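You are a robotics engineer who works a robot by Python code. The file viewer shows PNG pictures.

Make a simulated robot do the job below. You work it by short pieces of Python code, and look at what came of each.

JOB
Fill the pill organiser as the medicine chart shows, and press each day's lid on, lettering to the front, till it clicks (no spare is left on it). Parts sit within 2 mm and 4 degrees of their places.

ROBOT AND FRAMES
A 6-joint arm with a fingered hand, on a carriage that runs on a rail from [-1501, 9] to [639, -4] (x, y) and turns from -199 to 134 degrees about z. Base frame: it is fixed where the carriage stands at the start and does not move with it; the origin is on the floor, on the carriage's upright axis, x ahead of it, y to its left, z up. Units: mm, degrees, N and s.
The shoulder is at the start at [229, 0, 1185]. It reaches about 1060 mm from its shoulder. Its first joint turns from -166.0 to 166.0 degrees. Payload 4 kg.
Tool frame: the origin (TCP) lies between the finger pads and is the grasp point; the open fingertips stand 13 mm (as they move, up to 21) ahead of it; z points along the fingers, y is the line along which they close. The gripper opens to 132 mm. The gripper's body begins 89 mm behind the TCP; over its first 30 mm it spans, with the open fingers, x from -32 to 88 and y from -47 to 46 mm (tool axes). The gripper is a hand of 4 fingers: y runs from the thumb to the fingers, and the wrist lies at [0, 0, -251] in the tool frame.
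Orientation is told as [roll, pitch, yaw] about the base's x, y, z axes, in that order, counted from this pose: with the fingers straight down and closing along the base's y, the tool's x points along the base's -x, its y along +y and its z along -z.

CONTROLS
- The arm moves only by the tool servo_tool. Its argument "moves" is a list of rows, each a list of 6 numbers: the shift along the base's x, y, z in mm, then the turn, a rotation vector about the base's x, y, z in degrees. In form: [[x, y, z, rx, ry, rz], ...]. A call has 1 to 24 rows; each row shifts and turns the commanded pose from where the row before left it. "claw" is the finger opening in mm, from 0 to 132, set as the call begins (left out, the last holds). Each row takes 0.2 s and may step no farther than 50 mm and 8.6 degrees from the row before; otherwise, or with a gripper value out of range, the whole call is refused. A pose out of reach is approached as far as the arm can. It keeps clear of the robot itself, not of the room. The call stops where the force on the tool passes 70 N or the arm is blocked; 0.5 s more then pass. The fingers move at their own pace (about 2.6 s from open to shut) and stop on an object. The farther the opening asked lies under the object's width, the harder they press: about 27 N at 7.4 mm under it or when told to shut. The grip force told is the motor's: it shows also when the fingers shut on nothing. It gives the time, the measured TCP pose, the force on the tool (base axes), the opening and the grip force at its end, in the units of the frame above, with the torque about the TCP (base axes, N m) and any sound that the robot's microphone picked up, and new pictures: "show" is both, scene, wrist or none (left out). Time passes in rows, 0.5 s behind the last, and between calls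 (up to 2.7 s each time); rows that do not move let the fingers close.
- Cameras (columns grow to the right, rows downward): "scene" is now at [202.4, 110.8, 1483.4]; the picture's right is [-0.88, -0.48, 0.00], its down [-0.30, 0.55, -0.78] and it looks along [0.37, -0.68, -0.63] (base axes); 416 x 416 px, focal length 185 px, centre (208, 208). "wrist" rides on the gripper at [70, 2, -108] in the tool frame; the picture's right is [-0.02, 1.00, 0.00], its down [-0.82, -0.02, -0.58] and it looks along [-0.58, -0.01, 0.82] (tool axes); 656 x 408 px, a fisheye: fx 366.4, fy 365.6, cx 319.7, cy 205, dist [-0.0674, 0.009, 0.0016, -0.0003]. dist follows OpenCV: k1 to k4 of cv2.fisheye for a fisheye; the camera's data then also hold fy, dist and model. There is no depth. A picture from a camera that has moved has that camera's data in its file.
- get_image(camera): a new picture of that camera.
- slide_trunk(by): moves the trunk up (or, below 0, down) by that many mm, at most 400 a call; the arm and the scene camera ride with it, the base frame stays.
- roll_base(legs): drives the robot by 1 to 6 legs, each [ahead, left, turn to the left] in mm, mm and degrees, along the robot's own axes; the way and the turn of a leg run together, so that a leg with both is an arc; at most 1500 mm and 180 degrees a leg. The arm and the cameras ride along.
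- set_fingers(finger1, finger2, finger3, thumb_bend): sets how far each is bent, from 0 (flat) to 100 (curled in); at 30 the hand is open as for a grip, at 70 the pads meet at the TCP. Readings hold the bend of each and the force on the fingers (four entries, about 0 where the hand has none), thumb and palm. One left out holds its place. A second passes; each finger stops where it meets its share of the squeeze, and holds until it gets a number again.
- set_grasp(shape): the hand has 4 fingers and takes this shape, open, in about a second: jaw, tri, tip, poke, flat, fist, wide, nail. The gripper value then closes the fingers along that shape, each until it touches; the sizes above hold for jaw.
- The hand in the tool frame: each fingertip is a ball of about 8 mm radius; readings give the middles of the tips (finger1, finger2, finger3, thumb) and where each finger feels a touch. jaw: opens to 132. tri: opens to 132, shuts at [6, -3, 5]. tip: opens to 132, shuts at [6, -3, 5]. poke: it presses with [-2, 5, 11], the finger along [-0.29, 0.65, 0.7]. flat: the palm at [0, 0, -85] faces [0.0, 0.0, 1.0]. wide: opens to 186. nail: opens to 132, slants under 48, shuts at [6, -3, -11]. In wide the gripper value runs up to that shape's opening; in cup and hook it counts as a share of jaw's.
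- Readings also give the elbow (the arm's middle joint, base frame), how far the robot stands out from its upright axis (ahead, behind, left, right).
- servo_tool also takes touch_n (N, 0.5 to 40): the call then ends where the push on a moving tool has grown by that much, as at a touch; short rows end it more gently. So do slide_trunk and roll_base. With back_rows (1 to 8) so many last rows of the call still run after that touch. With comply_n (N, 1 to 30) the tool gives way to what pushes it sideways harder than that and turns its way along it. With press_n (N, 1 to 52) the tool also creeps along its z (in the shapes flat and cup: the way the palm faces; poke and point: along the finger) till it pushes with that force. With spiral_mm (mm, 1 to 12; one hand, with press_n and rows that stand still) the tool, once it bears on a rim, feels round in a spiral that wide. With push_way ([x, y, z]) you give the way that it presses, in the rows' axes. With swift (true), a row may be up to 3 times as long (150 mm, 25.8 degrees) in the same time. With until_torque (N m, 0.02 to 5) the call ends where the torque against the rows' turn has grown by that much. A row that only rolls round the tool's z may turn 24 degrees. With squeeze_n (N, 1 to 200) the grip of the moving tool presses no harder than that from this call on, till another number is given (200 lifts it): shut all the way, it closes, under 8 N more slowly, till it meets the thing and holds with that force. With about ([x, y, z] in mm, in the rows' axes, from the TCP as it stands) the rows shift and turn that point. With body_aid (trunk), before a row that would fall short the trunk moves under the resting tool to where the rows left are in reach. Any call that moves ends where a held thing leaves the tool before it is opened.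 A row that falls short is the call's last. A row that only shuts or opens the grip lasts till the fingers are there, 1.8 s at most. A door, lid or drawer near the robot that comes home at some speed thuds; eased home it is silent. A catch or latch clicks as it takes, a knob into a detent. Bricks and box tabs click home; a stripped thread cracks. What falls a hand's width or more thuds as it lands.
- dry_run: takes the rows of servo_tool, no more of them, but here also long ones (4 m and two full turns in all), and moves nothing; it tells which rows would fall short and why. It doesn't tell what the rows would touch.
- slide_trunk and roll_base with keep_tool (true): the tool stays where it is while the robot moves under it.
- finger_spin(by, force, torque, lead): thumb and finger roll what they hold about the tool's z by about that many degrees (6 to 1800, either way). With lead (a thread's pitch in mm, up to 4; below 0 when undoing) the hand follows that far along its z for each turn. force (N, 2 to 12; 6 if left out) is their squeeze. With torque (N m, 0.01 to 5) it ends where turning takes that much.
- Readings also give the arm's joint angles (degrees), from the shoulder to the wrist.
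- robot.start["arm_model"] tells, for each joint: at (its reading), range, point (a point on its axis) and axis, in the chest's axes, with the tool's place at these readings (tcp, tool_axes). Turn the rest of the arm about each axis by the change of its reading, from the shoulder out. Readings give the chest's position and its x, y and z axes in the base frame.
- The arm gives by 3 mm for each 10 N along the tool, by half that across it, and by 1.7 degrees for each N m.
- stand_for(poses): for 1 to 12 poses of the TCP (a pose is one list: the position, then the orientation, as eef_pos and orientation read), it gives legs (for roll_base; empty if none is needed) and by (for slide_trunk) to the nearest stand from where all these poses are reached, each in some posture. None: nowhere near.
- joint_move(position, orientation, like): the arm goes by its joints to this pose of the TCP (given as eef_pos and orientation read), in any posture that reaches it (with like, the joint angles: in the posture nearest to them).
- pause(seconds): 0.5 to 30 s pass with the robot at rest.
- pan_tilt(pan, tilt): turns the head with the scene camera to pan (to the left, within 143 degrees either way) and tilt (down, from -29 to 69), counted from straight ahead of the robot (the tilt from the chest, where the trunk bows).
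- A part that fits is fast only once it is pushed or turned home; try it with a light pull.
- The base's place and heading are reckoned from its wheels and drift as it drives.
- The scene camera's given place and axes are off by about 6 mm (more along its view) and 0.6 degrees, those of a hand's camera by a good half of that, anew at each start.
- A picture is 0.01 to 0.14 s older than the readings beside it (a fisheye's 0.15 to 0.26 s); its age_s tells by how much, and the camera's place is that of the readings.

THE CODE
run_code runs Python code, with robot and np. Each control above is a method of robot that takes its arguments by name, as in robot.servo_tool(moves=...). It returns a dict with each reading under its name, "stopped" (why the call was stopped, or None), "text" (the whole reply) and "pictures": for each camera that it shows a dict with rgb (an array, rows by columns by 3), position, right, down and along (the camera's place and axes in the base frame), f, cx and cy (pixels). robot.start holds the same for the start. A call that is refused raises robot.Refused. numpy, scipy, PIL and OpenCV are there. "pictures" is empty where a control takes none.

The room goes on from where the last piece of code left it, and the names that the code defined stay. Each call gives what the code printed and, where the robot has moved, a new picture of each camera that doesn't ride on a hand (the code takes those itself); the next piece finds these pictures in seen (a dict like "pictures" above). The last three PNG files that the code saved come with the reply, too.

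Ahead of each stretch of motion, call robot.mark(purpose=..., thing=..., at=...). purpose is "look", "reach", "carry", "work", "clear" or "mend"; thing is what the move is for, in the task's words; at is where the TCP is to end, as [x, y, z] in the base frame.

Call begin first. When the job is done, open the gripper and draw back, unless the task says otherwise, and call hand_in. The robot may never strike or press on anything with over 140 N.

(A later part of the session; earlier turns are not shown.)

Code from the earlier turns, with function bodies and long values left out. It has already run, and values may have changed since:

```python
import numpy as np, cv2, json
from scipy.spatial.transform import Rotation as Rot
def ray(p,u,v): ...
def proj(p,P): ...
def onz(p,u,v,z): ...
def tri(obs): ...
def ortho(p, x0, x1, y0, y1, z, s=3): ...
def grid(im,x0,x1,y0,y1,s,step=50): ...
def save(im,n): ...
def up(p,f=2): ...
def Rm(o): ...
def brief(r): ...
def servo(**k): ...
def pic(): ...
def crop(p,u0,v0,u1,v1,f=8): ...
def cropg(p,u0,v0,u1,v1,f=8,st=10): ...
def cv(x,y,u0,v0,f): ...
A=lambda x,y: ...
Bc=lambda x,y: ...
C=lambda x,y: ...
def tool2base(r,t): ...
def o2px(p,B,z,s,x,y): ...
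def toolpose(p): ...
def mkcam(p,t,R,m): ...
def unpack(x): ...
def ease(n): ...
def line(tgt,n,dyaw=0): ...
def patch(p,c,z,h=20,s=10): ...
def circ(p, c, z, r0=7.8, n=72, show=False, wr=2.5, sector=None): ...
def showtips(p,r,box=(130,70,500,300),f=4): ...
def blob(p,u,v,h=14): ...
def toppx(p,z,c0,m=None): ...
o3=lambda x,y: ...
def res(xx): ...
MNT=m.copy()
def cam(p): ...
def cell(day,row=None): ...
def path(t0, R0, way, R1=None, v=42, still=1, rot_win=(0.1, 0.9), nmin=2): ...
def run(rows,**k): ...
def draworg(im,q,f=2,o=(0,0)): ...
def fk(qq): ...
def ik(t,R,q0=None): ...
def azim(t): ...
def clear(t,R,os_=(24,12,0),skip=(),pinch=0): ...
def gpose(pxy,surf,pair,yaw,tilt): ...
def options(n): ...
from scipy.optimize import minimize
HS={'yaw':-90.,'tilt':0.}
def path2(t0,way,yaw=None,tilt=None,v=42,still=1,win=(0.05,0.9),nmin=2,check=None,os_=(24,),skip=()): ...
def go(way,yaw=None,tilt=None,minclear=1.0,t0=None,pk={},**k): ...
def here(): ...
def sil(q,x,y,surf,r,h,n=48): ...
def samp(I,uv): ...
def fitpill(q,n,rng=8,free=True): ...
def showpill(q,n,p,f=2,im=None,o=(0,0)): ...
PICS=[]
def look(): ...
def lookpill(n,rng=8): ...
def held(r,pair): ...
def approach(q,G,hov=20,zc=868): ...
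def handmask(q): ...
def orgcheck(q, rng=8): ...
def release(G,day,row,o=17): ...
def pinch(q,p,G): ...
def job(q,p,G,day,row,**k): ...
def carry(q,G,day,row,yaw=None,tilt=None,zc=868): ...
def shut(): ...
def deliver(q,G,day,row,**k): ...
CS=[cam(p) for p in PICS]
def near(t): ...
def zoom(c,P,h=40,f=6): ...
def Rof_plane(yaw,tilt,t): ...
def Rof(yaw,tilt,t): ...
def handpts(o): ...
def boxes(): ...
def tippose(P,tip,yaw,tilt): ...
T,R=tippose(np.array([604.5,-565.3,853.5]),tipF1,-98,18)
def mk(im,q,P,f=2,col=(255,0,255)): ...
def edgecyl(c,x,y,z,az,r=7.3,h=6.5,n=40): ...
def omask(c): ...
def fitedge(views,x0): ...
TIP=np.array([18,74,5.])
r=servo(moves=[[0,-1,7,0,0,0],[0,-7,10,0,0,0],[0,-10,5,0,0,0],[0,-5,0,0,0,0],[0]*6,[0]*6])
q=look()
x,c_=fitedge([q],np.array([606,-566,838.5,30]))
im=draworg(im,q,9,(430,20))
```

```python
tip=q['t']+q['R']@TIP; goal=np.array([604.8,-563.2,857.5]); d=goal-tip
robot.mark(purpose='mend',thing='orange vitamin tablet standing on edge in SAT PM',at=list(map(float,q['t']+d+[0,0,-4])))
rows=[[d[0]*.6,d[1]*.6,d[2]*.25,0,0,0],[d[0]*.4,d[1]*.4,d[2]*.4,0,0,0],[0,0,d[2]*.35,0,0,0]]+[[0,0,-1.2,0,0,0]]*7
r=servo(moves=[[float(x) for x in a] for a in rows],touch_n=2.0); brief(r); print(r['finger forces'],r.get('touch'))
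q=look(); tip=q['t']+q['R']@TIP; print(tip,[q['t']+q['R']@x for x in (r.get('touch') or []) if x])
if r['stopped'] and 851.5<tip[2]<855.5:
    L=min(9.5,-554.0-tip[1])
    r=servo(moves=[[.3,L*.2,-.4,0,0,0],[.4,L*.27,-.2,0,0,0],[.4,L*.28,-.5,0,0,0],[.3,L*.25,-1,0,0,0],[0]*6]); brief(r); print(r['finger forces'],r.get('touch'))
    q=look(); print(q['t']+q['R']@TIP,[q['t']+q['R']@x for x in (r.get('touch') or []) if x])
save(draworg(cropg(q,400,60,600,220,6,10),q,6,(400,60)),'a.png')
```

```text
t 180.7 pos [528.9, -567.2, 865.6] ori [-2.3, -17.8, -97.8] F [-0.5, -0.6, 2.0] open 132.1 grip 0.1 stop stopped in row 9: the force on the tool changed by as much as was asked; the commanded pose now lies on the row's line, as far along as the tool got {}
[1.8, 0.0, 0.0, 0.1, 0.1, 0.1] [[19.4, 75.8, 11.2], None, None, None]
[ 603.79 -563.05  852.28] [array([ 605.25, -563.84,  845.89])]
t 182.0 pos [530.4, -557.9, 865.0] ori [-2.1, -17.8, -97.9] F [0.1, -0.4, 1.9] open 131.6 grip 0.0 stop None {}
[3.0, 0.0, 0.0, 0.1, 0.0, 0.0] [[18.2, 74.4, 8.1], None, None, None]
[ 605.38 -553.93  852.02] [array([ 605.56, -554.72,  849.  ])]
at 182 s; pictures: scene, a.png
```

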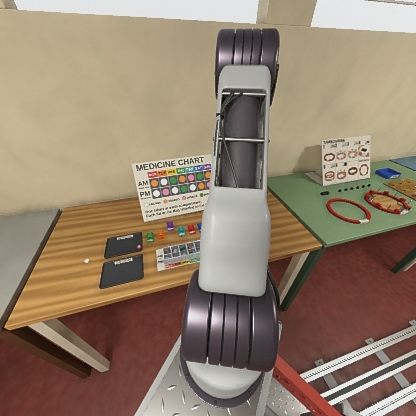

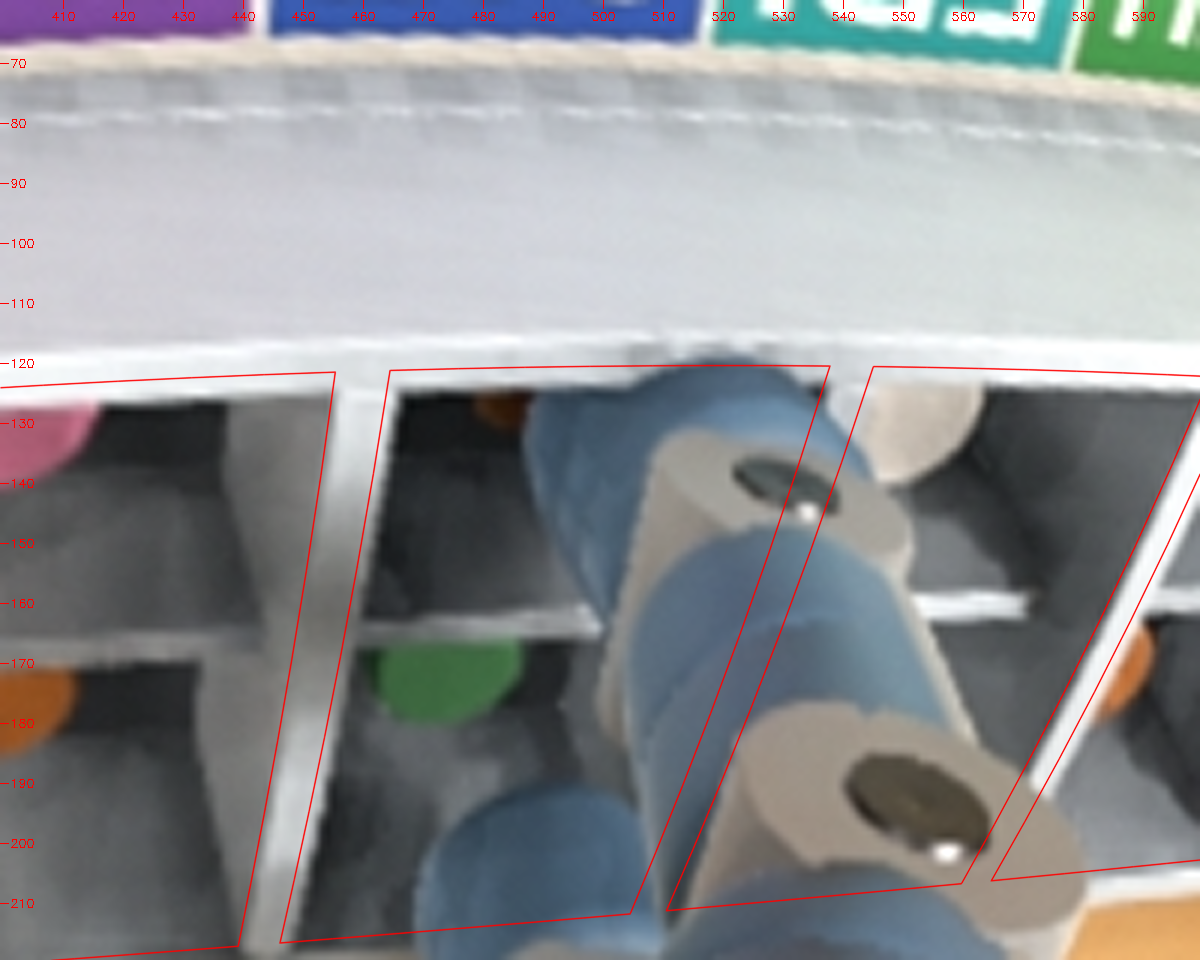

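```python
def tiltcyl(c,P,az,th,r=7.3,h=6.5,n=60):
    a=np.radians(az); u=np.array([np.sin(a),np.cos(a),0]); e=np.array([np.cos(a),-np.sin(a),0]); t_=np.linspace(0,2*np.pi,n,endpoint=False)
    ring=r*(np.outer(np.cos(t_),e)+np.outer(np.sin(t_),[0,0,1])); pts=np.vstack([u*h/2+ring,-u*h/2+ring]); piv=u*h/2-[0,0,r]
    Rt=Rot.from_rotvec(-e*np.radians(th)).as_matrix(); return proj(c,np.array(P)+piv+(pts-piv)@Rt.T)
e=orgcheck(q); print(e)
ims=[]
for th,dy in ((0,0),(20,0),(40,0),(0,6)):
    im=crop(q,460,100,520,150,11).copy()
    for u in tiltcyl(q,[603.8+e[0],-565.6+e[1]+dy,838.9],21,th): cv2.circle(im,tuple(((u-[460,100]+.5)*11).astype(int).tolist()),1,(0,255,255),-1)
    ims.append(im)
save(np.vstack([np.hstack(ims[:2]),np.hstack(ims[2:])]),'a.png')
```

```text
[ 0.75 -1.5  48.72]
at 182 s; pictures: a.png
```

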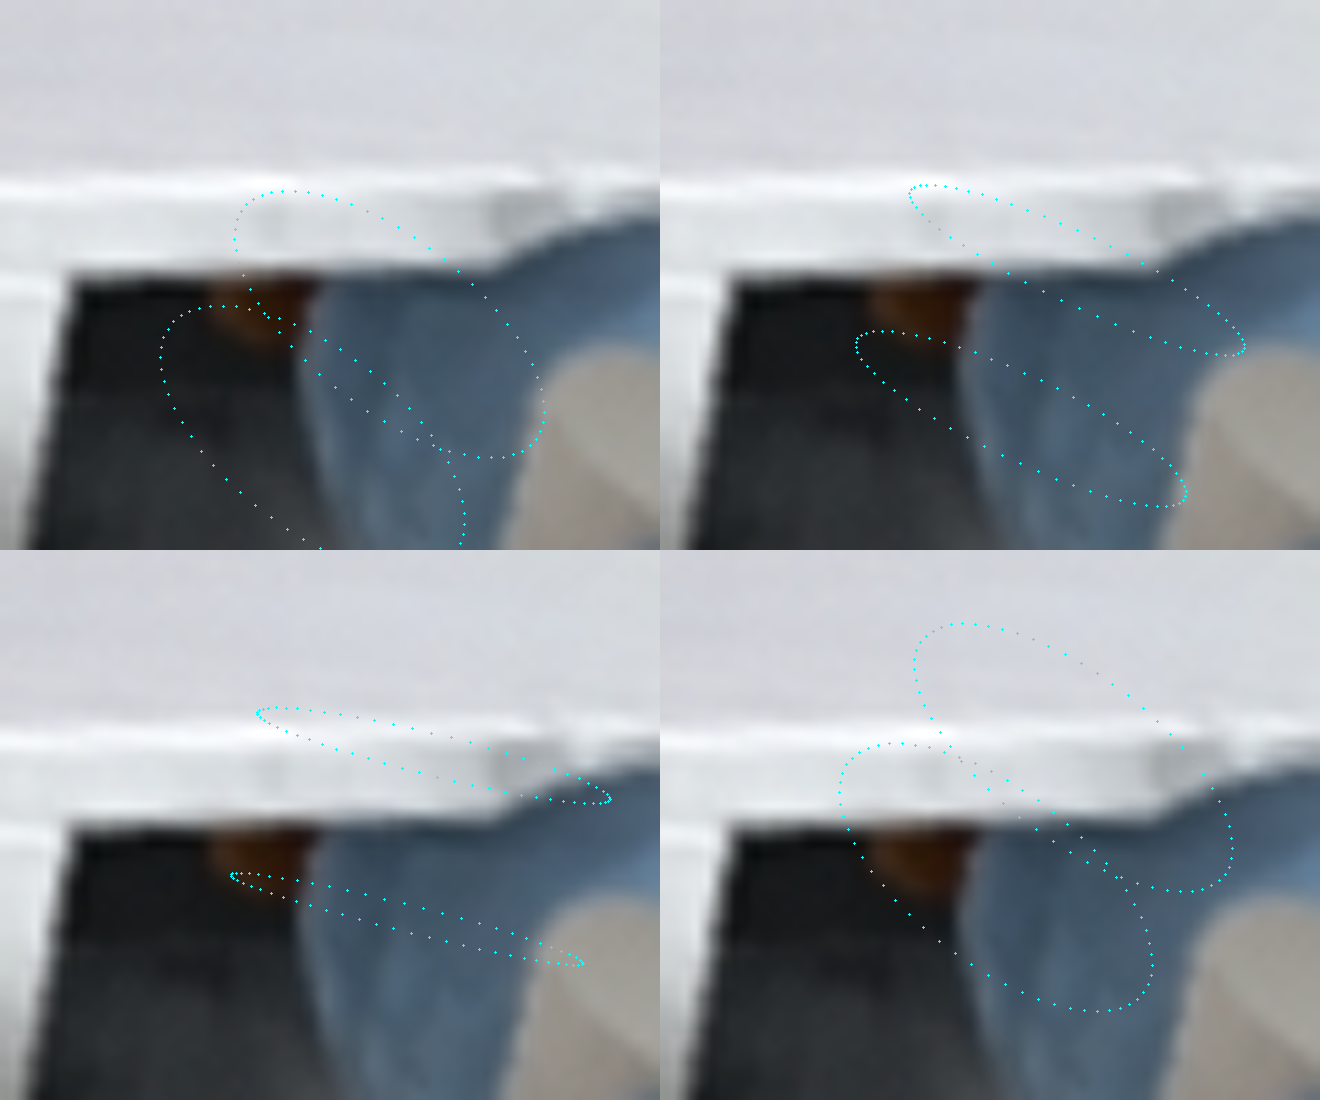

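```python
Rcmd=Rof_plane(-98,18,T); Pw=q['t']+q['R']@TIP+[0,8,2]
tnew=Pw-Rof_plane(-98,9,q['t'])@(q['R'].T@(Pw-q['t'])); Rn=Rof_plane(-98,9,tnew)
rv=np.degrees(Rot.from_matrix(Rn@Rcmd.T).as_rotvec()); print(rv,tnew,ik(tnew,Rn),tnew+Rn@[-18,74,5])
r=servo(moves=[[0,0,-.3]+[float(a) for a in rv/3]]*3+[[0]*6],about=[float(a) for a in Pw-q['t']]); HS['tilt']=9; brief(r); print(r['finger forces'],r.get('touch'),r['joint angles'])
q=look(); print(q['t']+q['R']@TIP,[q['t']+q['R']@x for x in (r.get('touch') or []) if x]); save(draworg(cropg(q,400,30,600,190,6,10),q,6,(400,30)),'a.png')
r=servo(moves=[[0,0,2,0,0,0],[0,0,5,0,0,0],[0,-3,9,0,0,0],[0,-8,5,0,0,0],[0,-4,0,0,0,0],[0]*6,[0]*6]); brief(r)
q=look(); print(orgcheck(q)); save(draworg(up(q),q),'b.png')
```

```text
[ 8.91 -1.72 -0.13] [ 530.11 -559.92  861.15] [  66.26   40.75  133.5    -0.14   -3.25 -103.19] [ 600.6  -588.77  856.29]
t 183.3 pos [530.2, -560.6, 859.2] ori [-1.9, -8.7, -98.0] F [0.4, -0.2, 0.6] open 131.7 grip 0.1 stop None {}
[1.3, 0.0, 0.0, 0.1, 0.0, 0.0] [[17.8, 74.0, 7.2], None, None, None] [66.2, 41.0, 0.0, 133.5, -1.9, -3.4, -101.3]
[ 606.17 -553.87  849.3 ] [array([ 606.02, -554.38,  847.16])]
t 185.0 pos [528.7, -575.7, 879.8] ori [-1.9, -8.6, -98.0] F [-0.9, -0.6, -0.5] open 131.8 grip 0.1 stop None {'mean force': [0.02, -0.16, 0.01]}
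[ 0.5  -0.75 56.43]
at 185 s; pictures: scene, a.png, b.png
```

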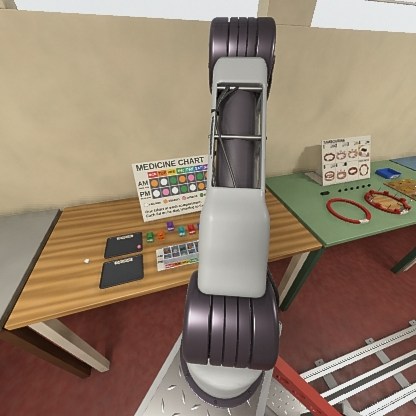

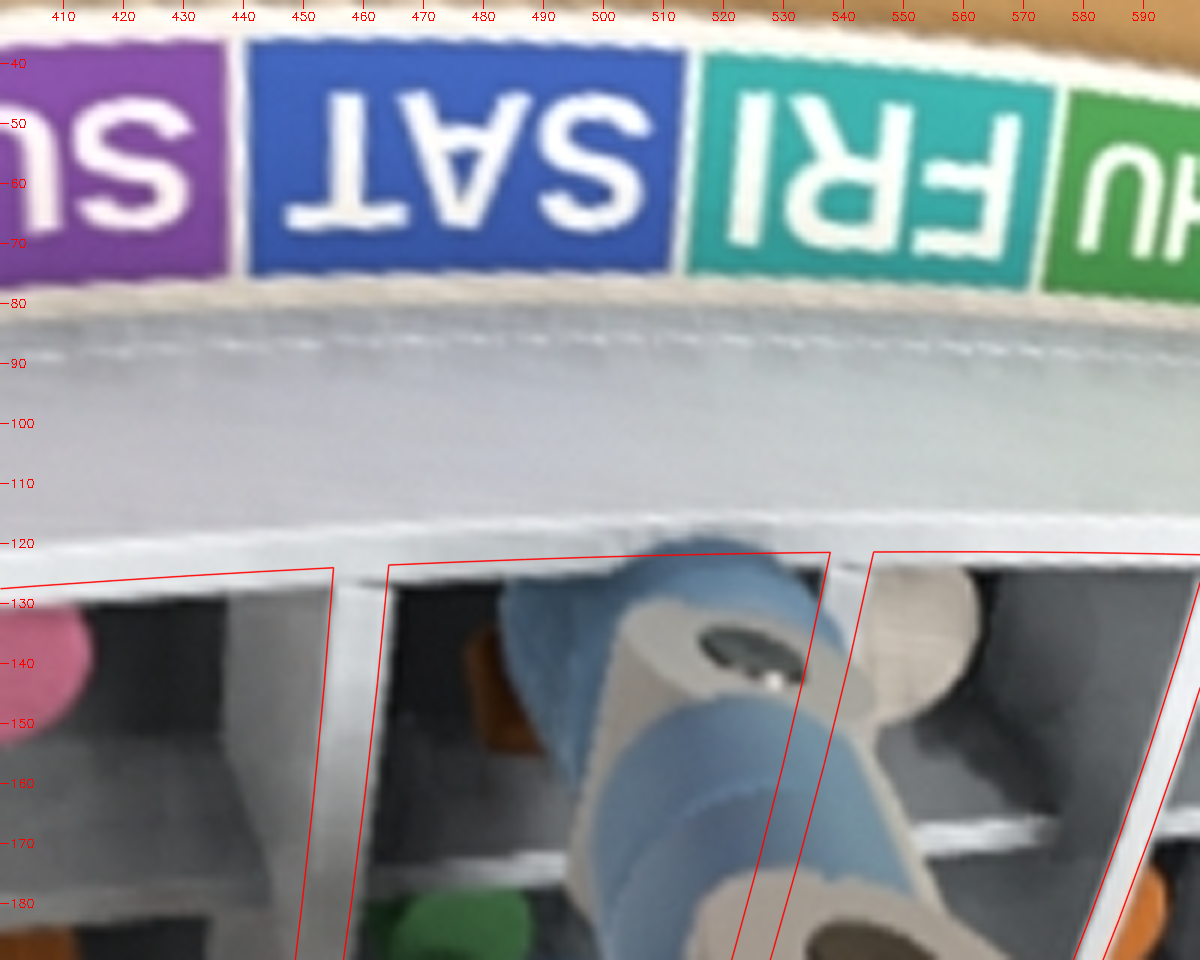

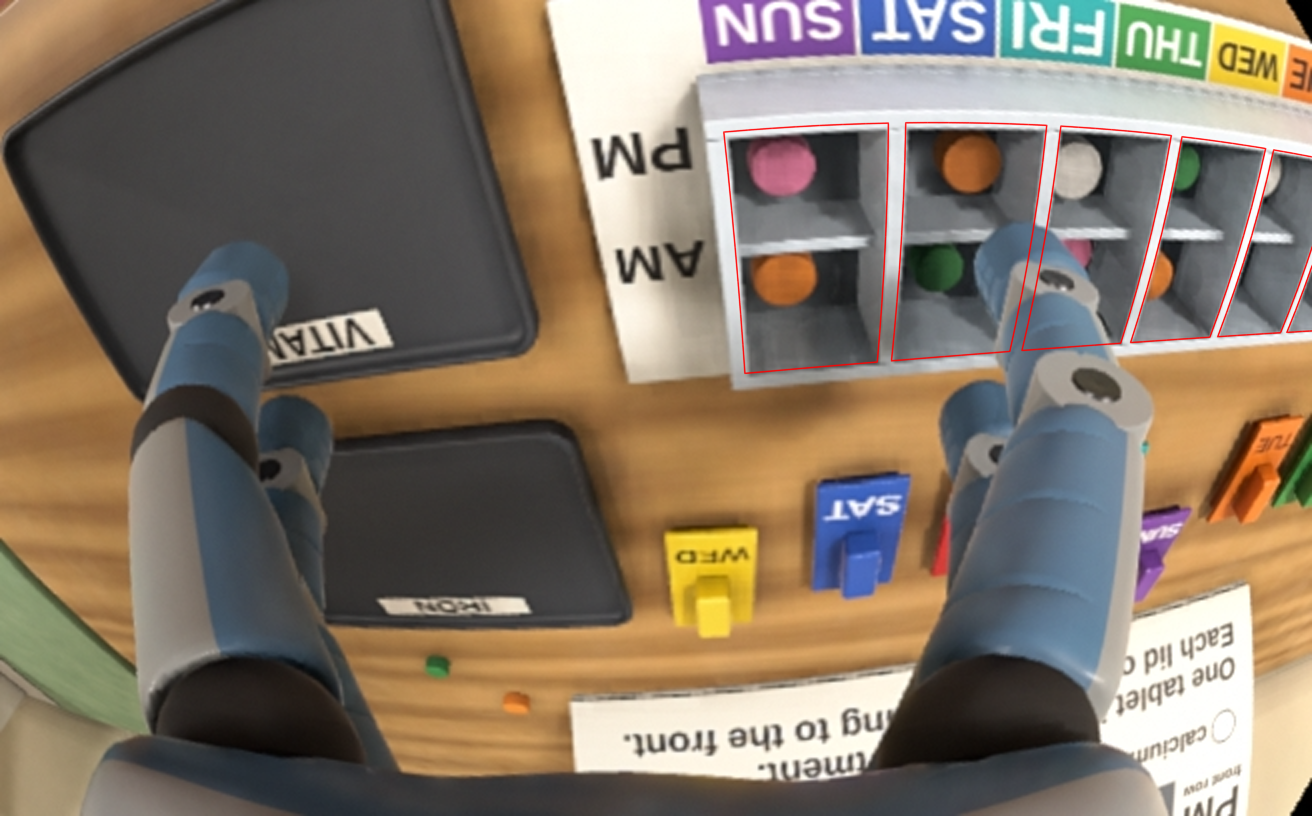

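```python
TH=np.array([18,-74,5.]); T2,R2_=tippose(np.array([770.5,-599.5,870.]),TH,-91,0); print(T2,ik(T2,R2_))
robot.mark(purpose='mend',thing='orange vitamin tablet standing on edge in MON AM',at=list(map(float,T2-[0,0,17])))
r=go([q['t']+[30,-4,4],T2+[-30,0,8],T2],-91,0,t0=q['t'],pk=dict(os_=(132,),win=(.05,.6))); brief(r); print(r['joint angles'],r['fingertips'])
q=look(); x,c_=fitedge([q],np.array([770.6,-602,838.7,3])); print(x,c_,orgcheck(q),q['t']+q['R']@TH)
save(draworg(up(q),q),'b.png')
u,v=proj(q,x[:3]); o=(int(u)-60,max(0,int(v)-50)); im=cropg(q,o[0],o[1],o[0]+120,o[1]+100,8,10)
for u in edgecyl(q,*x[:4])+x[4:6]: cv2.circle(im,tuple(((u-o+.5)*8).astype(int).tolist()),1,(0,0,255),-1)
save(draworg(im,q,8,o),'a.png')
```

```text
[ 844.17 -618.79  875.  ] [  25.52   42.94  117.62 -179.98  -19.44  110.39]
rows 10 clear (7.5, 'org')
t 187.6 pos [843.3, -617.4, 874.1] ori [0.0, 0.0, -91.2] F [-0.5, 0.2, 0.5] open 131.8 grip 0.1 stop None {'mean force': [0.28, -0.11, -0.41]}
[25.4, 43.0, 0.0, 117.7, -0.1, 19.4, -69.2] [[17.9, 74.1, 4.8], [-18.5, 73.7, 5.7], [-17.2, -73.6, 5.1], [18.6, -73.7, 6.4]]
[ 769.19 -603.3   835.03    4.6     0.91   -0.56] 11.674524706031633 [ 0.5   0.5  51.12] [ 770.04 -598.29  869.47]
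at 188 s; pictures: scene, b.png, a.png
```

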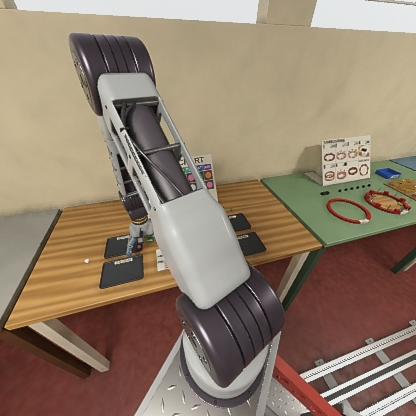

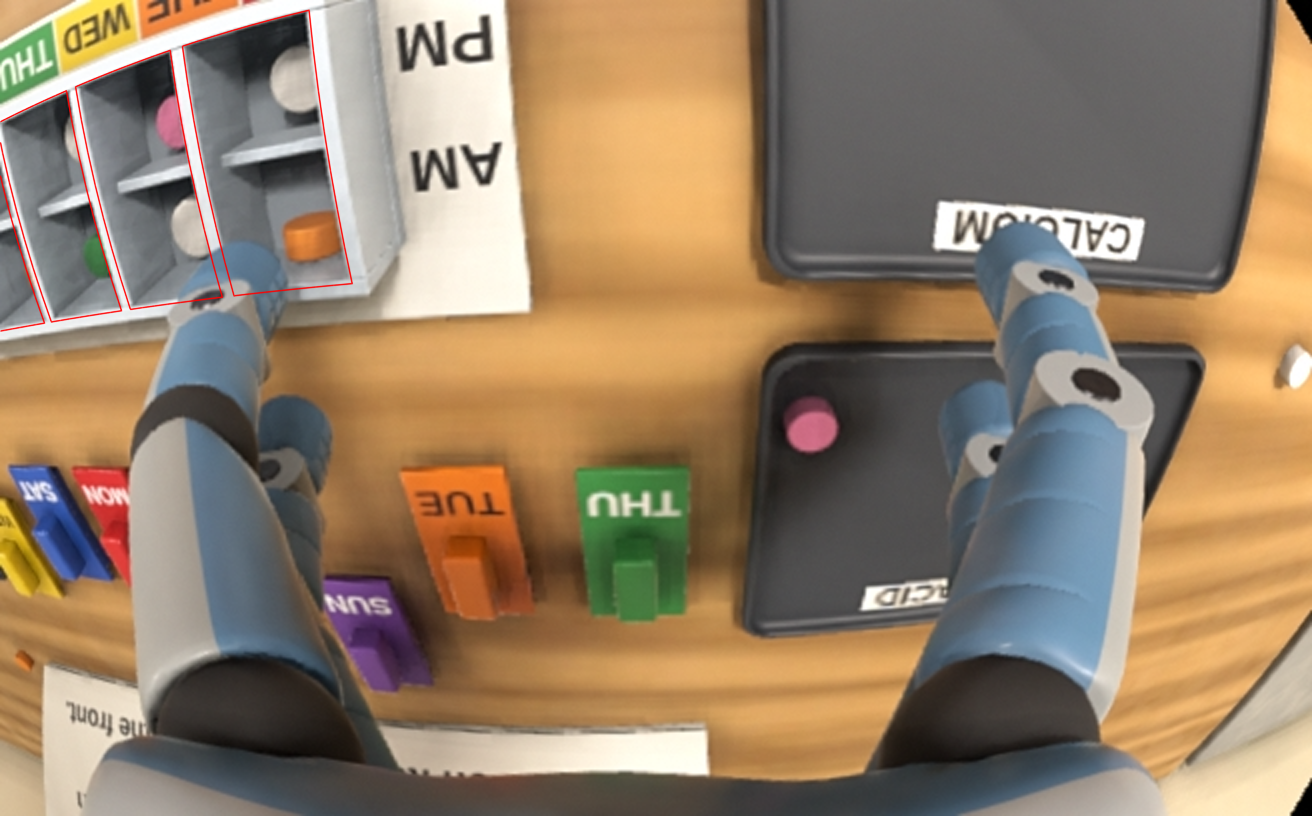

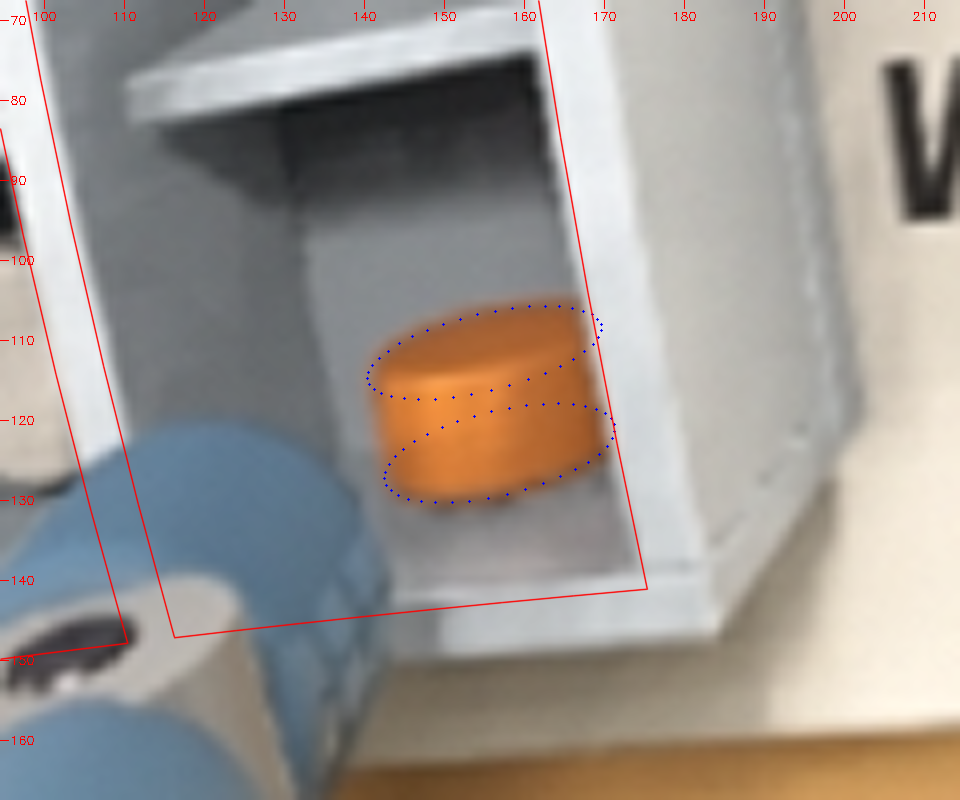

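```python
TH=np.array([18.2,-73.9,5.3]); tip=q['t']+q['R']@TH; d=np.array([771,-598.3,857])-tip
rows=[[d[0]*.6,d[1]*.6,d[2]*.5,0,0,0],[d[0]*.4,d[1]*.4,d[2]*.5,0,0,0]]+[[0,0,-1.2,0,0,0]]*8
r=servo(moves=[[float(x) for x in a] for a in rows],touch_n=2.0); brief(r); print(r['finger forces'],r.get('touch'))
q=look(); tip=q['t']+q['R']@TH; tc=[q['t']+q['R']@x for x in (r.get('touch') or []) if x]; print(tip,tc)
if r['stopped'] and len(tc)==1 and tc[0][2]<848.5:
    L=-586.2-tip[1]
    r=servo(moves=[[0,L*.15,-.6,0,0,0],[0,L*.22,-.2,0,0,0],[0,L*.23,-.2,0,0,0],[0,L*.22,-.4,0,0,0],[0,L*.18,-.6,0,0,0],[0]*6]); brief(r); print(r['finger forces'],r.get('touch'))
    q=look(); print(q['t']+q['R']@TH,[q['t']+q['R']@x for x in (r.get('touch') or []) if x])
save(draworg(cropg(q,40,50,240,210,6,10),q,6,(40,50)),'a.png')
```

```text
t 190.0 pos [846.1, -617.1, 858.5] ori [-0.2, 0.1, -91.3] F [0.5, -0.2, 1.5] open 131.6 grip 0.1 stop stopped in row 9: the force on the tool changed by as much as was asked; the commanded pose now lies on the row's line, as far along as the tool got {}
[0.1, 0.1, 0.0, 0.0, 2.3, 0.0] [None, None, None, [15.7, -73.9, 9.0]]
[ 772.23 -598.44  853.08] [array([ 772.16, -600.94,  849.38])]
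at 190 s; pictures: scene, a.png
```

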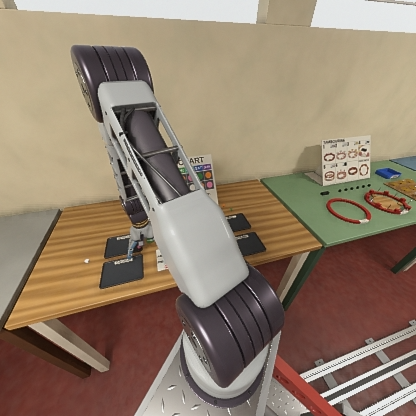

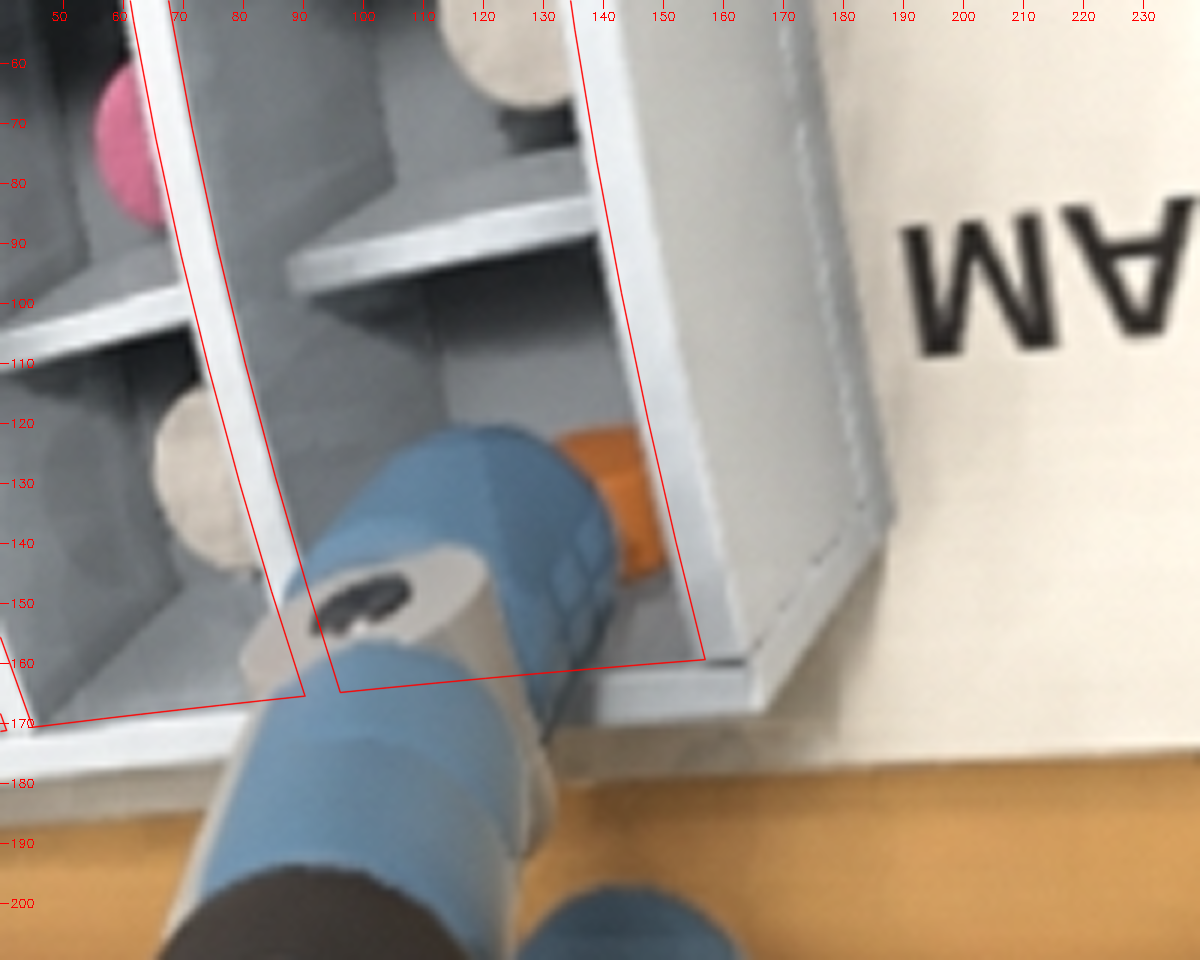

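```python
L=-586.2-tip[1]
r=servo(moves=[[-.3,L*.15,-.9,0,0,0],[0,L*.22,-.2,0,0,0],[0,L*.23,-.2,0,0,0],[0,L*.22,-.4,0,0,0],[0,L*.18,-.6,0,0,0],[0]*6]); brief(r); print(r['finger forces'],r.get('touch'))
q=look(); print(q['t']+q['R']@TH,[q['t']+q['R']@x for x in (r.get('touch') or []) if x])
save(draworg(cropg(q,40,50,240,210,6,10),q,6,(40,50)),'a.png')
```

```text
t 191.7 pos [844.7, -605.9, 854.0] ori [-0.3, 0.1, -91.3] F [0.2, 0.1, 2.1] open 131.8 grip 0.1 stop None {}
[0.0, 0.1, 0.0, 0.0, 1.9, 0.0] [None, None, None, [14.4, -74.5, 9.6]]
[ 771.34 -585.81  849.51] [array([ 770.63, -589.59,  845.21])]
at 192 s; pictures: scene, a.png
```

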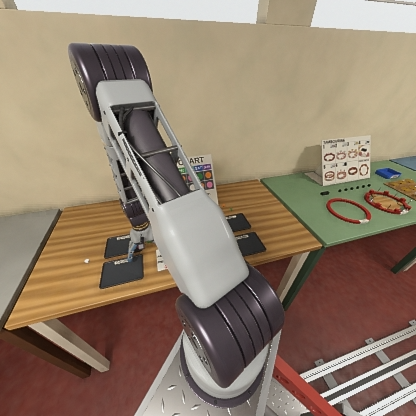

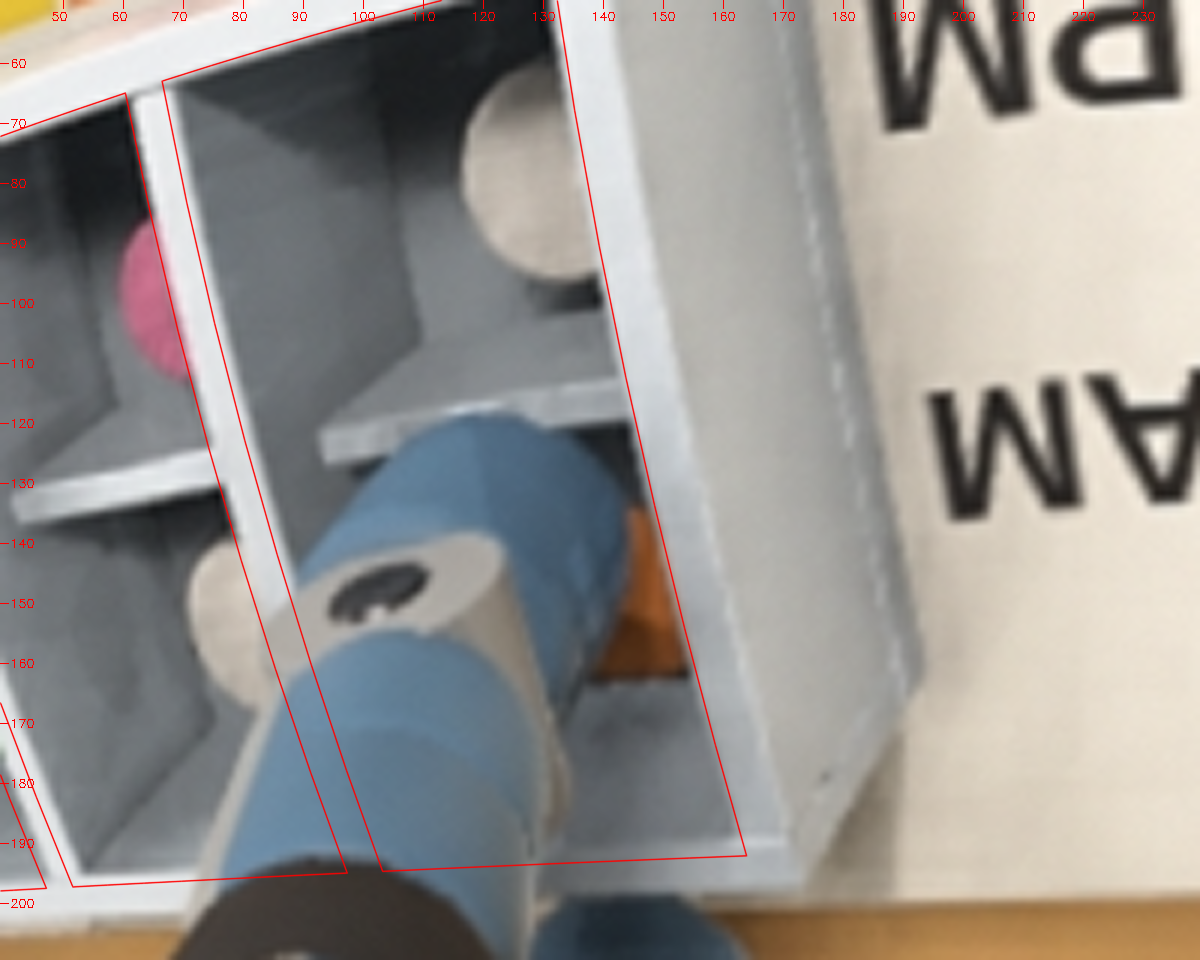

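```python
qhov=cam(PICS[-3])
robot.mark(purpose='clear',thing='orange vitamin tablet in MON AM',at=list(map(float,q['t']+[0,-22,26])))
r=servo(moves=[[0,0,3,0,0,0],[0,0,8,0,0,0],[0,-5,10,0,0,0],[0,-11,4,0,0,0],[0,-6,1,0,0,0],[0]*6,[0]*6]); brief(r)
q=look(); print(orgcheck(q)); save(draworg(up(q),q),'b.png')
def rect(hx,hy,n=(7,14),m=.82):
    P=[];N=[]
    for s in (-1,1):
        for a in np.linspace(-m,m,n[0]): P.append((a*hx,s*hy)); N.append((0,s))
        for a in np.linspace(-.92,.92,n[1]): P.append((s*hx,a*hy)); N.append((s,0))
    return np.array(P),np.array(N,float)
LD=dict(hx=16.2,hy=32.7,z=827.,ax=6.,ay=15.,off=-7.,hz=13.)
def lidpts(x,y,a,z,D):
    R2=np.array([[np.cos(np.radians(a)),-np.sin(np.radians(a))],[np.sin(np.radians(a)),np.cos(np.radians(a))]])
    P,N=rect(D['hx'],D['hy']); P2,N2=rect(D['ax'],D['ay'],(3,7),.5); P2=P2+[0,D['off']]
    return np.c_[[x,y]+P@R2.T,np.full(len(P),z)],np.c_[N@R2.T,np.zeros(len(N))],np.c_[[x,y]+P2@R2.T,np.full(len(P2),z+D['hz'])],np.c_[N2@R2.T,np.zeros(len(N2))]
def drawlid(im,c,x,y,a,z,f,o=(0,0),D=LD):
    P,_,P2,_=lidpts(x,y,a,z,D)
    for u in proj(c,np.vstack([P,P2])): cv2.circle(im,tuple(((u-o+.5)*f).astype(int).tolist()),1,(255,255,255),-1)
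    return im
def lidzoom(c,x,y,a,z,h=60,f=5):
    u,v=proj(c,[x,y,z]); o=(int(np.clip(u-h,0,656-2*h)),int(np.clip(v-h,0,408-2*h)))
    return drawlid(crop(c,o[0],o[1],o[0]+2*h,o[1]+2*h,f).copy(),c,x,y,a,z,f,o)
save(np.hstack([lidzoom(c,841,-715.5,0,827,60,4) for c in (qhov,q,CS[52])]),'a.png')
```

```text
t 193.4 pos [844.4, -628.0, 880.6] ori [0.0, 0.1, -91.2] F [-0.2, 0.8, -0.2] open 131.3 grip 0.2 stop None {'mean force': [-0.19, -0.19, -0.03]}
[ 0.   -0.75 51.73]
at 193 s; pictures: scene, b.png, a.png
```

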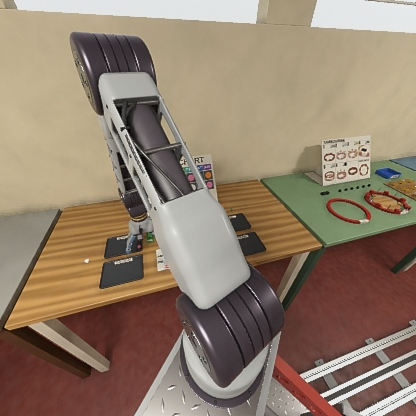

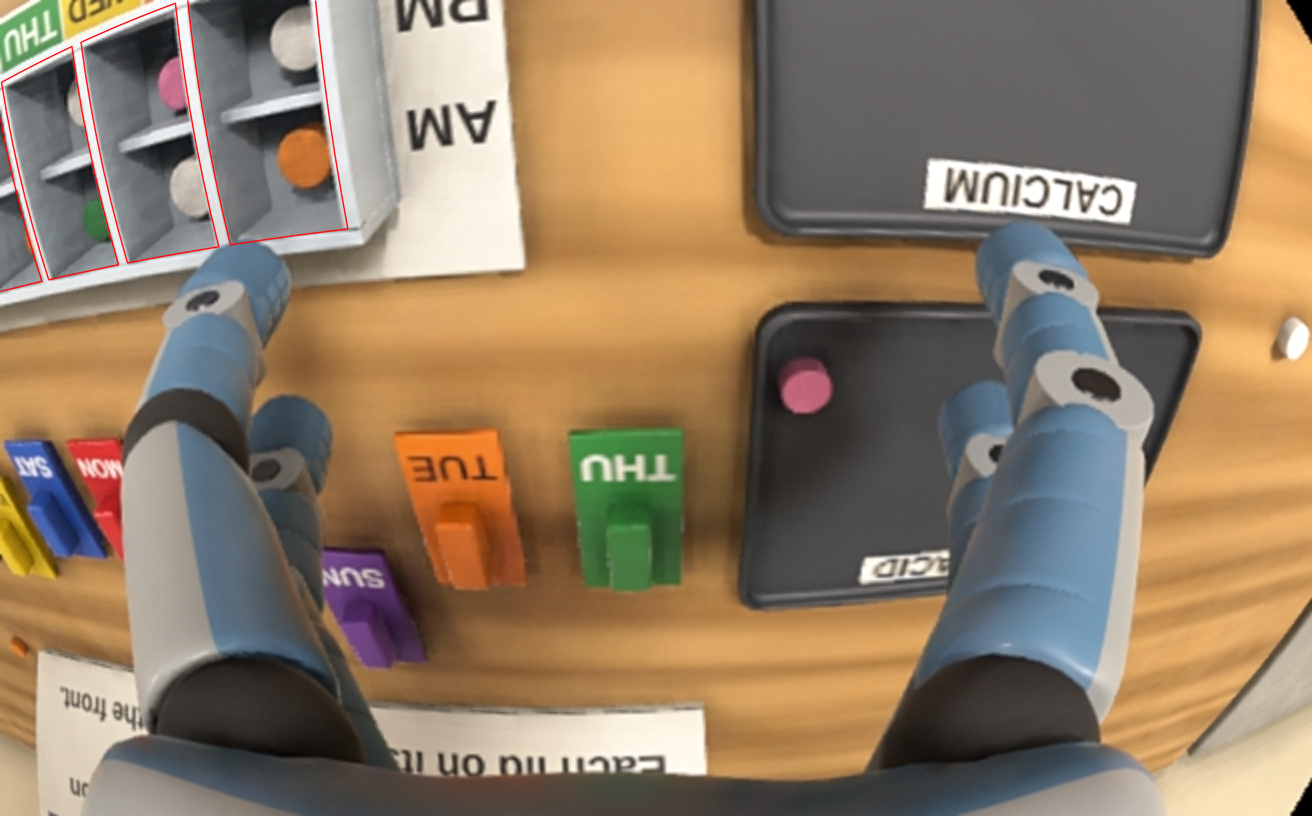

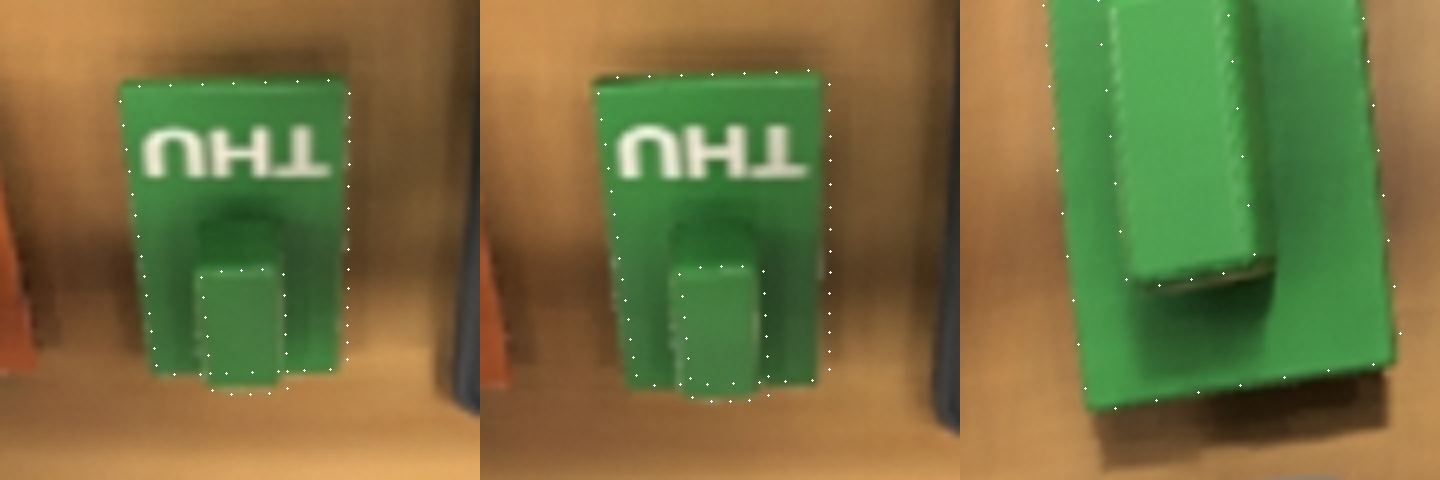

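```python
LD.update(ay=14.5,hz=12.6)
def fitlid(c,x,y,a,z,rng=4,mask=None,D=LD,wh=.5,free_z=False):
    I=cv2.cvtColor(c['rgb'].astype(np.float32)/255,cv2.COLOR_RGB2Lab); I[...,0]*=.7
    m=np.zeros(I.shape[:2],np.uint8) if mask is None else mask
    def score(p,dl):
        P,N,P2,N2=lidpts(p[0],p[1],p[2],z+(p[3] if free_z else 0),D); tot=0
        for PP,NN,w_ in ((P,N,1),(P2,N2,wh)):
            u=proj(c,PP); n=proj(c,PP+NN*.2)-u; n/=np.linalg.norm(n,axis=1)[:,None]
            ok=(u[:,0]>2)&(u[:,0]<653)&(u[:,1]>2)&(u[:,1]<405); ok[ok]=m[u[ok,1].astype(int),u[ok,0].astype(int)]==0
            g=np.sqrt(np.linalg.norm(samp(I,u+n*dl)-samp(I,u-n*dl),axis=1)); tot+=w_*np.where(ok,g,2.0).sum()
        return -tot/len(P)
    G_=[(score([x+i,y+j,a+k,0],1.8),x+i,y+j,a+k) for i in np.arange(-rng,rng+.1,1) for j in np.arange(-rng,rng+.1,1) for k in (-2,0,2)]
    _,x,y,a=min(G_); p0=np.array([x,y,a,0.])
    s=minimize(lambda p:score(p,1.0)+.02*p[3]**2,p0,method='Nelder-Mead',options=dict(initial_simplex=p0+np.vstack([np.zeros(4),np.diag([.6,.6,1,.5])]),xatol=.01,fatol=1e-4))
    return s.x,s.fun
LIDS={'SAT':(588,-714,-1),'MON':(638,-714,-1),'FRI':(688,-715,-1),'WED':(533,-733,-3),'SUN':(738,-767,0),'TUE':(789,-715,0),'THU':(840.5,-715.5,0)}
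for nme,cs in {'THU':(q,qhov),'TUE':(q,CS[29]),'FRI':(CS[7],CS[13]),'MON':(CS[13],CS[7]),'SAT':(CS[51],CS[13]),'WED':(CS[51],CS[17]),'SUN':(CS[47],CS[21])}.items():
    F=[fitlid(c,*LIDS[nme],827) for c in cs]; print(nme,F); LIDS[nme]=tuple(float(v) for v in np.mean([f[0][:3] for f in F],0))
def hpos(n):
    x,y,a=LIDS[n]; a=np.radians(a); return np.array([x+7*np.sin(a),y-7*np.cos(a)])
def lidapproach(n,t0,hov=20,o=24,zc=880,first=None):
    h=hpos(n); T=np.r_[h,842.]; yaw=-90+LIDS[n][2]; d=h-t0[:2]; L=np.linalg.norm(d)
    robot.mark(purpose='reach',thing=n+' lid',at=list(map(float,T)))
    way=([] if first is None else [first])+[np.r_[h-d/L*min(18,L*.15),zc],T+[0,0,hov]]
    return way,yaw
way,yaw=lidapproach('THU',q['t'])
r=go(way,yaw,0,t0=q['t'],claw=24,pk=dict(os_=(132,80,24),v=16,still=2)); brief(r); print(r['fingertips'])
q=look(); f_,sc=fitlid(q,*LIDS['THU'],827,mask=handmask(q)); print(f_,sc,LIDS['THU'])
save(drawlid(up(q),q,*f_[:3],827,2),'w.png')
```

```text
THU [(array([ 839.54, -715.71,   -1.  ,   -0.01]), np.float64(-5.004406866318052)), (array([ 840.32, -714.58,   -0.74,   -0.01]), np.float64(-4.903585675713576))]
TUE [(array([ 787.78, -713.94,   -0.8 ,   -0.  ]), np.float64(-4.6438370356800975)), (array([ 786.84, -715.  ,   -0.26,    0.03]), np.float64(-4.711071900840241))]
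FRI [(array([ 687.61, -713.27,   -0.15,    0.01]), np.float64(-5.632324426816113)), (array([ 687.06, -713.21,   -0.37,    0.14]), np.float64(-5.85418144499883))]
MON [(array([ 637.35, -711.18,   -0.33,   -0.1 ]), np.float64(-5.645151410018109)), (array([ 637.89, -712.49,   -0.08,    0.01]), np.float64(-4.687386302896868))]
SAT [(array([ 587.5 , -712.19,   -0.14,    0.  ]), np.float64(-6.456253038752826)), (array([ 587.71, -711.26,   -0.22,    0.13]), np.float64(-6.0024717826531155))]
WED [(array([ 532.37, -732.63,   -3.76,   -0.02]), np.float64(-5.523610587490873)), (array([ 531.55, -729.54,   -3.93,   -0.02]), np.float64(-5.272306845222948))]
SUN [(array([ 736.67, -764.  ,    0.02,   -0.  ]), np.float64(-6.3374757758977855)), (array([ 737.22, -763.76,    0.09,   -0.  ]), np.float64(-6.0063719546002075))]
rows 9 clear (8.9, 'TUEh')
t 196.1 pos [841.0, -721.7, 862.9] ori [0.0, 0.1, -91.2] F [0.2, -0.4, -1.3] open 22.8 grip 0.1 stop None {'mean force': [0.5, -0.35, -0.03]}
[[17.8, 17.8, 5.3], [-18.1, 17.2, 5.1], [-18.7, -18.4, 5.8], [19.1, -20.5, 5.1]]
[ 840.65 -716.02   -0.78    0.13] -4.635015848553076 (839.9325728978952, -715.1457254919025, -0.8741409863352914)
at 196 s; pictures: scene, w.png
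```

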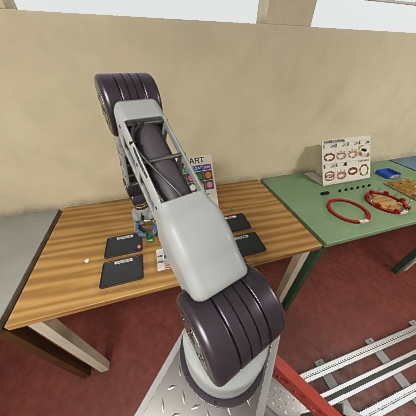

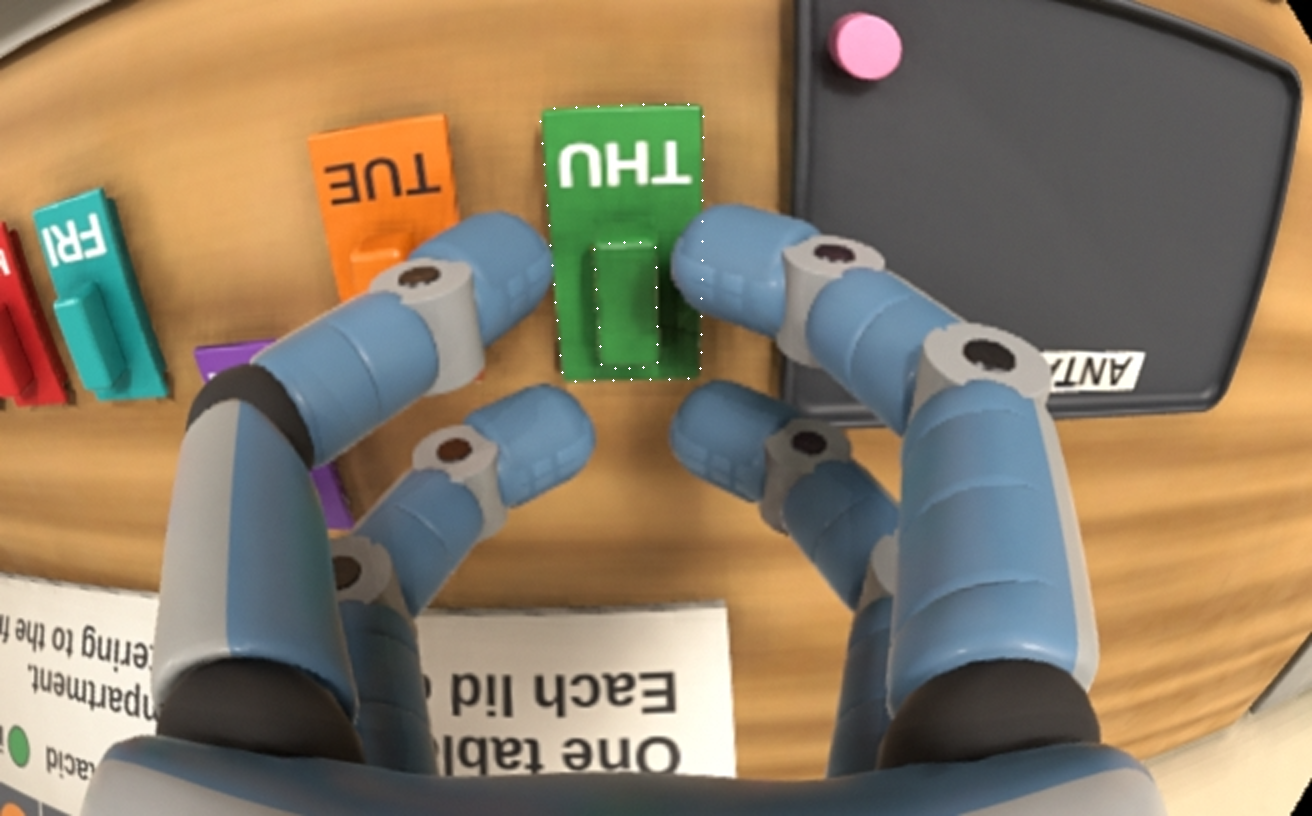

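```python
q0=mkcam(q,np.zeros(3),np.eye(3),MNT)
for nm,u,xx in (('f1',(417,126.5),26.5),('th',(209.5,138),26.5),('f2',(404,221),-9.5),('f3',(227,225),-9.5)):
    d=ray(q0,*u); print(nm,q0['position']+d*(xx-q0['position'][0])/d[0])
def lidgrip(q,n,f_,z=842.):
    LIDS[n]=tuple(float(v) for v in f_[:3]); h=hpos(n)+(q['R']@[1.2,0,0])[:2]; d=np.r_[h,z]-q['t']
    yawm=np.degrees(np.arctan2(q['R'][1,1],q['R'][0,1])); dy=float(f_[2]-yawm); dy=dy if abs(dy)>.6 else 0.; print('step',d,'dyaw',dy)
    robot.mark(purpose='reach',thing=n+' lid',at=[float(h[0]),float(h[1]),z])
    rows=[[d[0]*.6,d[1]*.6,d[2]*.3,0,0,dy*.6],[d[0]*.4,d[1]*.4,d[2]*.35,0,0,dy*.4],[0,0,d[2]*.25,0,0,0],[0,0,d[2]*.1,0,0,0]]
    r=servo(moves=[[float(x) for x in a] for a in rows],touch_n=4); HS['yaw']+=dy; brief(r); print(r['finger forces'],r.get('touch'))
    if r['stopped']: return r
    r=servo(moves=[[0]*6],claw=0,squeeze_n=22); brief(r); print(r['finger forces'],r.get('touch'),r['fingertips']); return r
r=lidgrip(q,'THU',f_)
q=look(); f_,sc=fitlid(q,*LIDS['THU'],827,mask=handmask(q)); print(f_,sc,LIDS['THU'],q['t'])
save(drawlid(up(q),q,*f_[:3],827,2),'w.png')
```

```text
f1 [ 26.5   30.62 -13.76]
th [ 26.5  -28.73 -18.56]
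f2 [ -9.5   30.71 -12.23]
f3 [ -9.5  -30.56 -12.6 ]
step [ -0.65   0.08 -20.24] dyaw 0.0
t 197.4 pos [840.1, -723.2, 843.2] ori [0.0, 0.1, -91.2] F [0.6, 0.5, -0.4] open 23.6 grip 0.1 stop None {}
[0.0, 0.0, 0.0, 0.1, 0.0, 0.1] None
t 198.7 pos [839.7, -722.3, 844.6] ori [0.0, 0.0, -91.2] F [-0.2, 0.9, 1.0] open 13.8 grip 13.5 stop None {'mean force': [-0.1, -0.14, 1.01]}
[11.0, 9.7, 13.1, 0.1, 6.6, 0.1] [[14.0, 14.9, 14.8], [-21.9, 16.1, 14.7], [-13.7, -17.2, 14.9], [15.1, -7.2, 3.3]] [[18.2, 15.6, 6.0], [-17.6, 17.1, 5.7], [-18.4, -18.5, 5.7], [18.8, -11.7, 3.7]]
[ 839.   -716.42    0.24   -0.06] -3.7660532240449016 (840.6460826034634, -716.0227578995235, -0.7780425209637692) [ 839.96 -721.75  843.37]
at 199 s; pictures: scene, w.png
```

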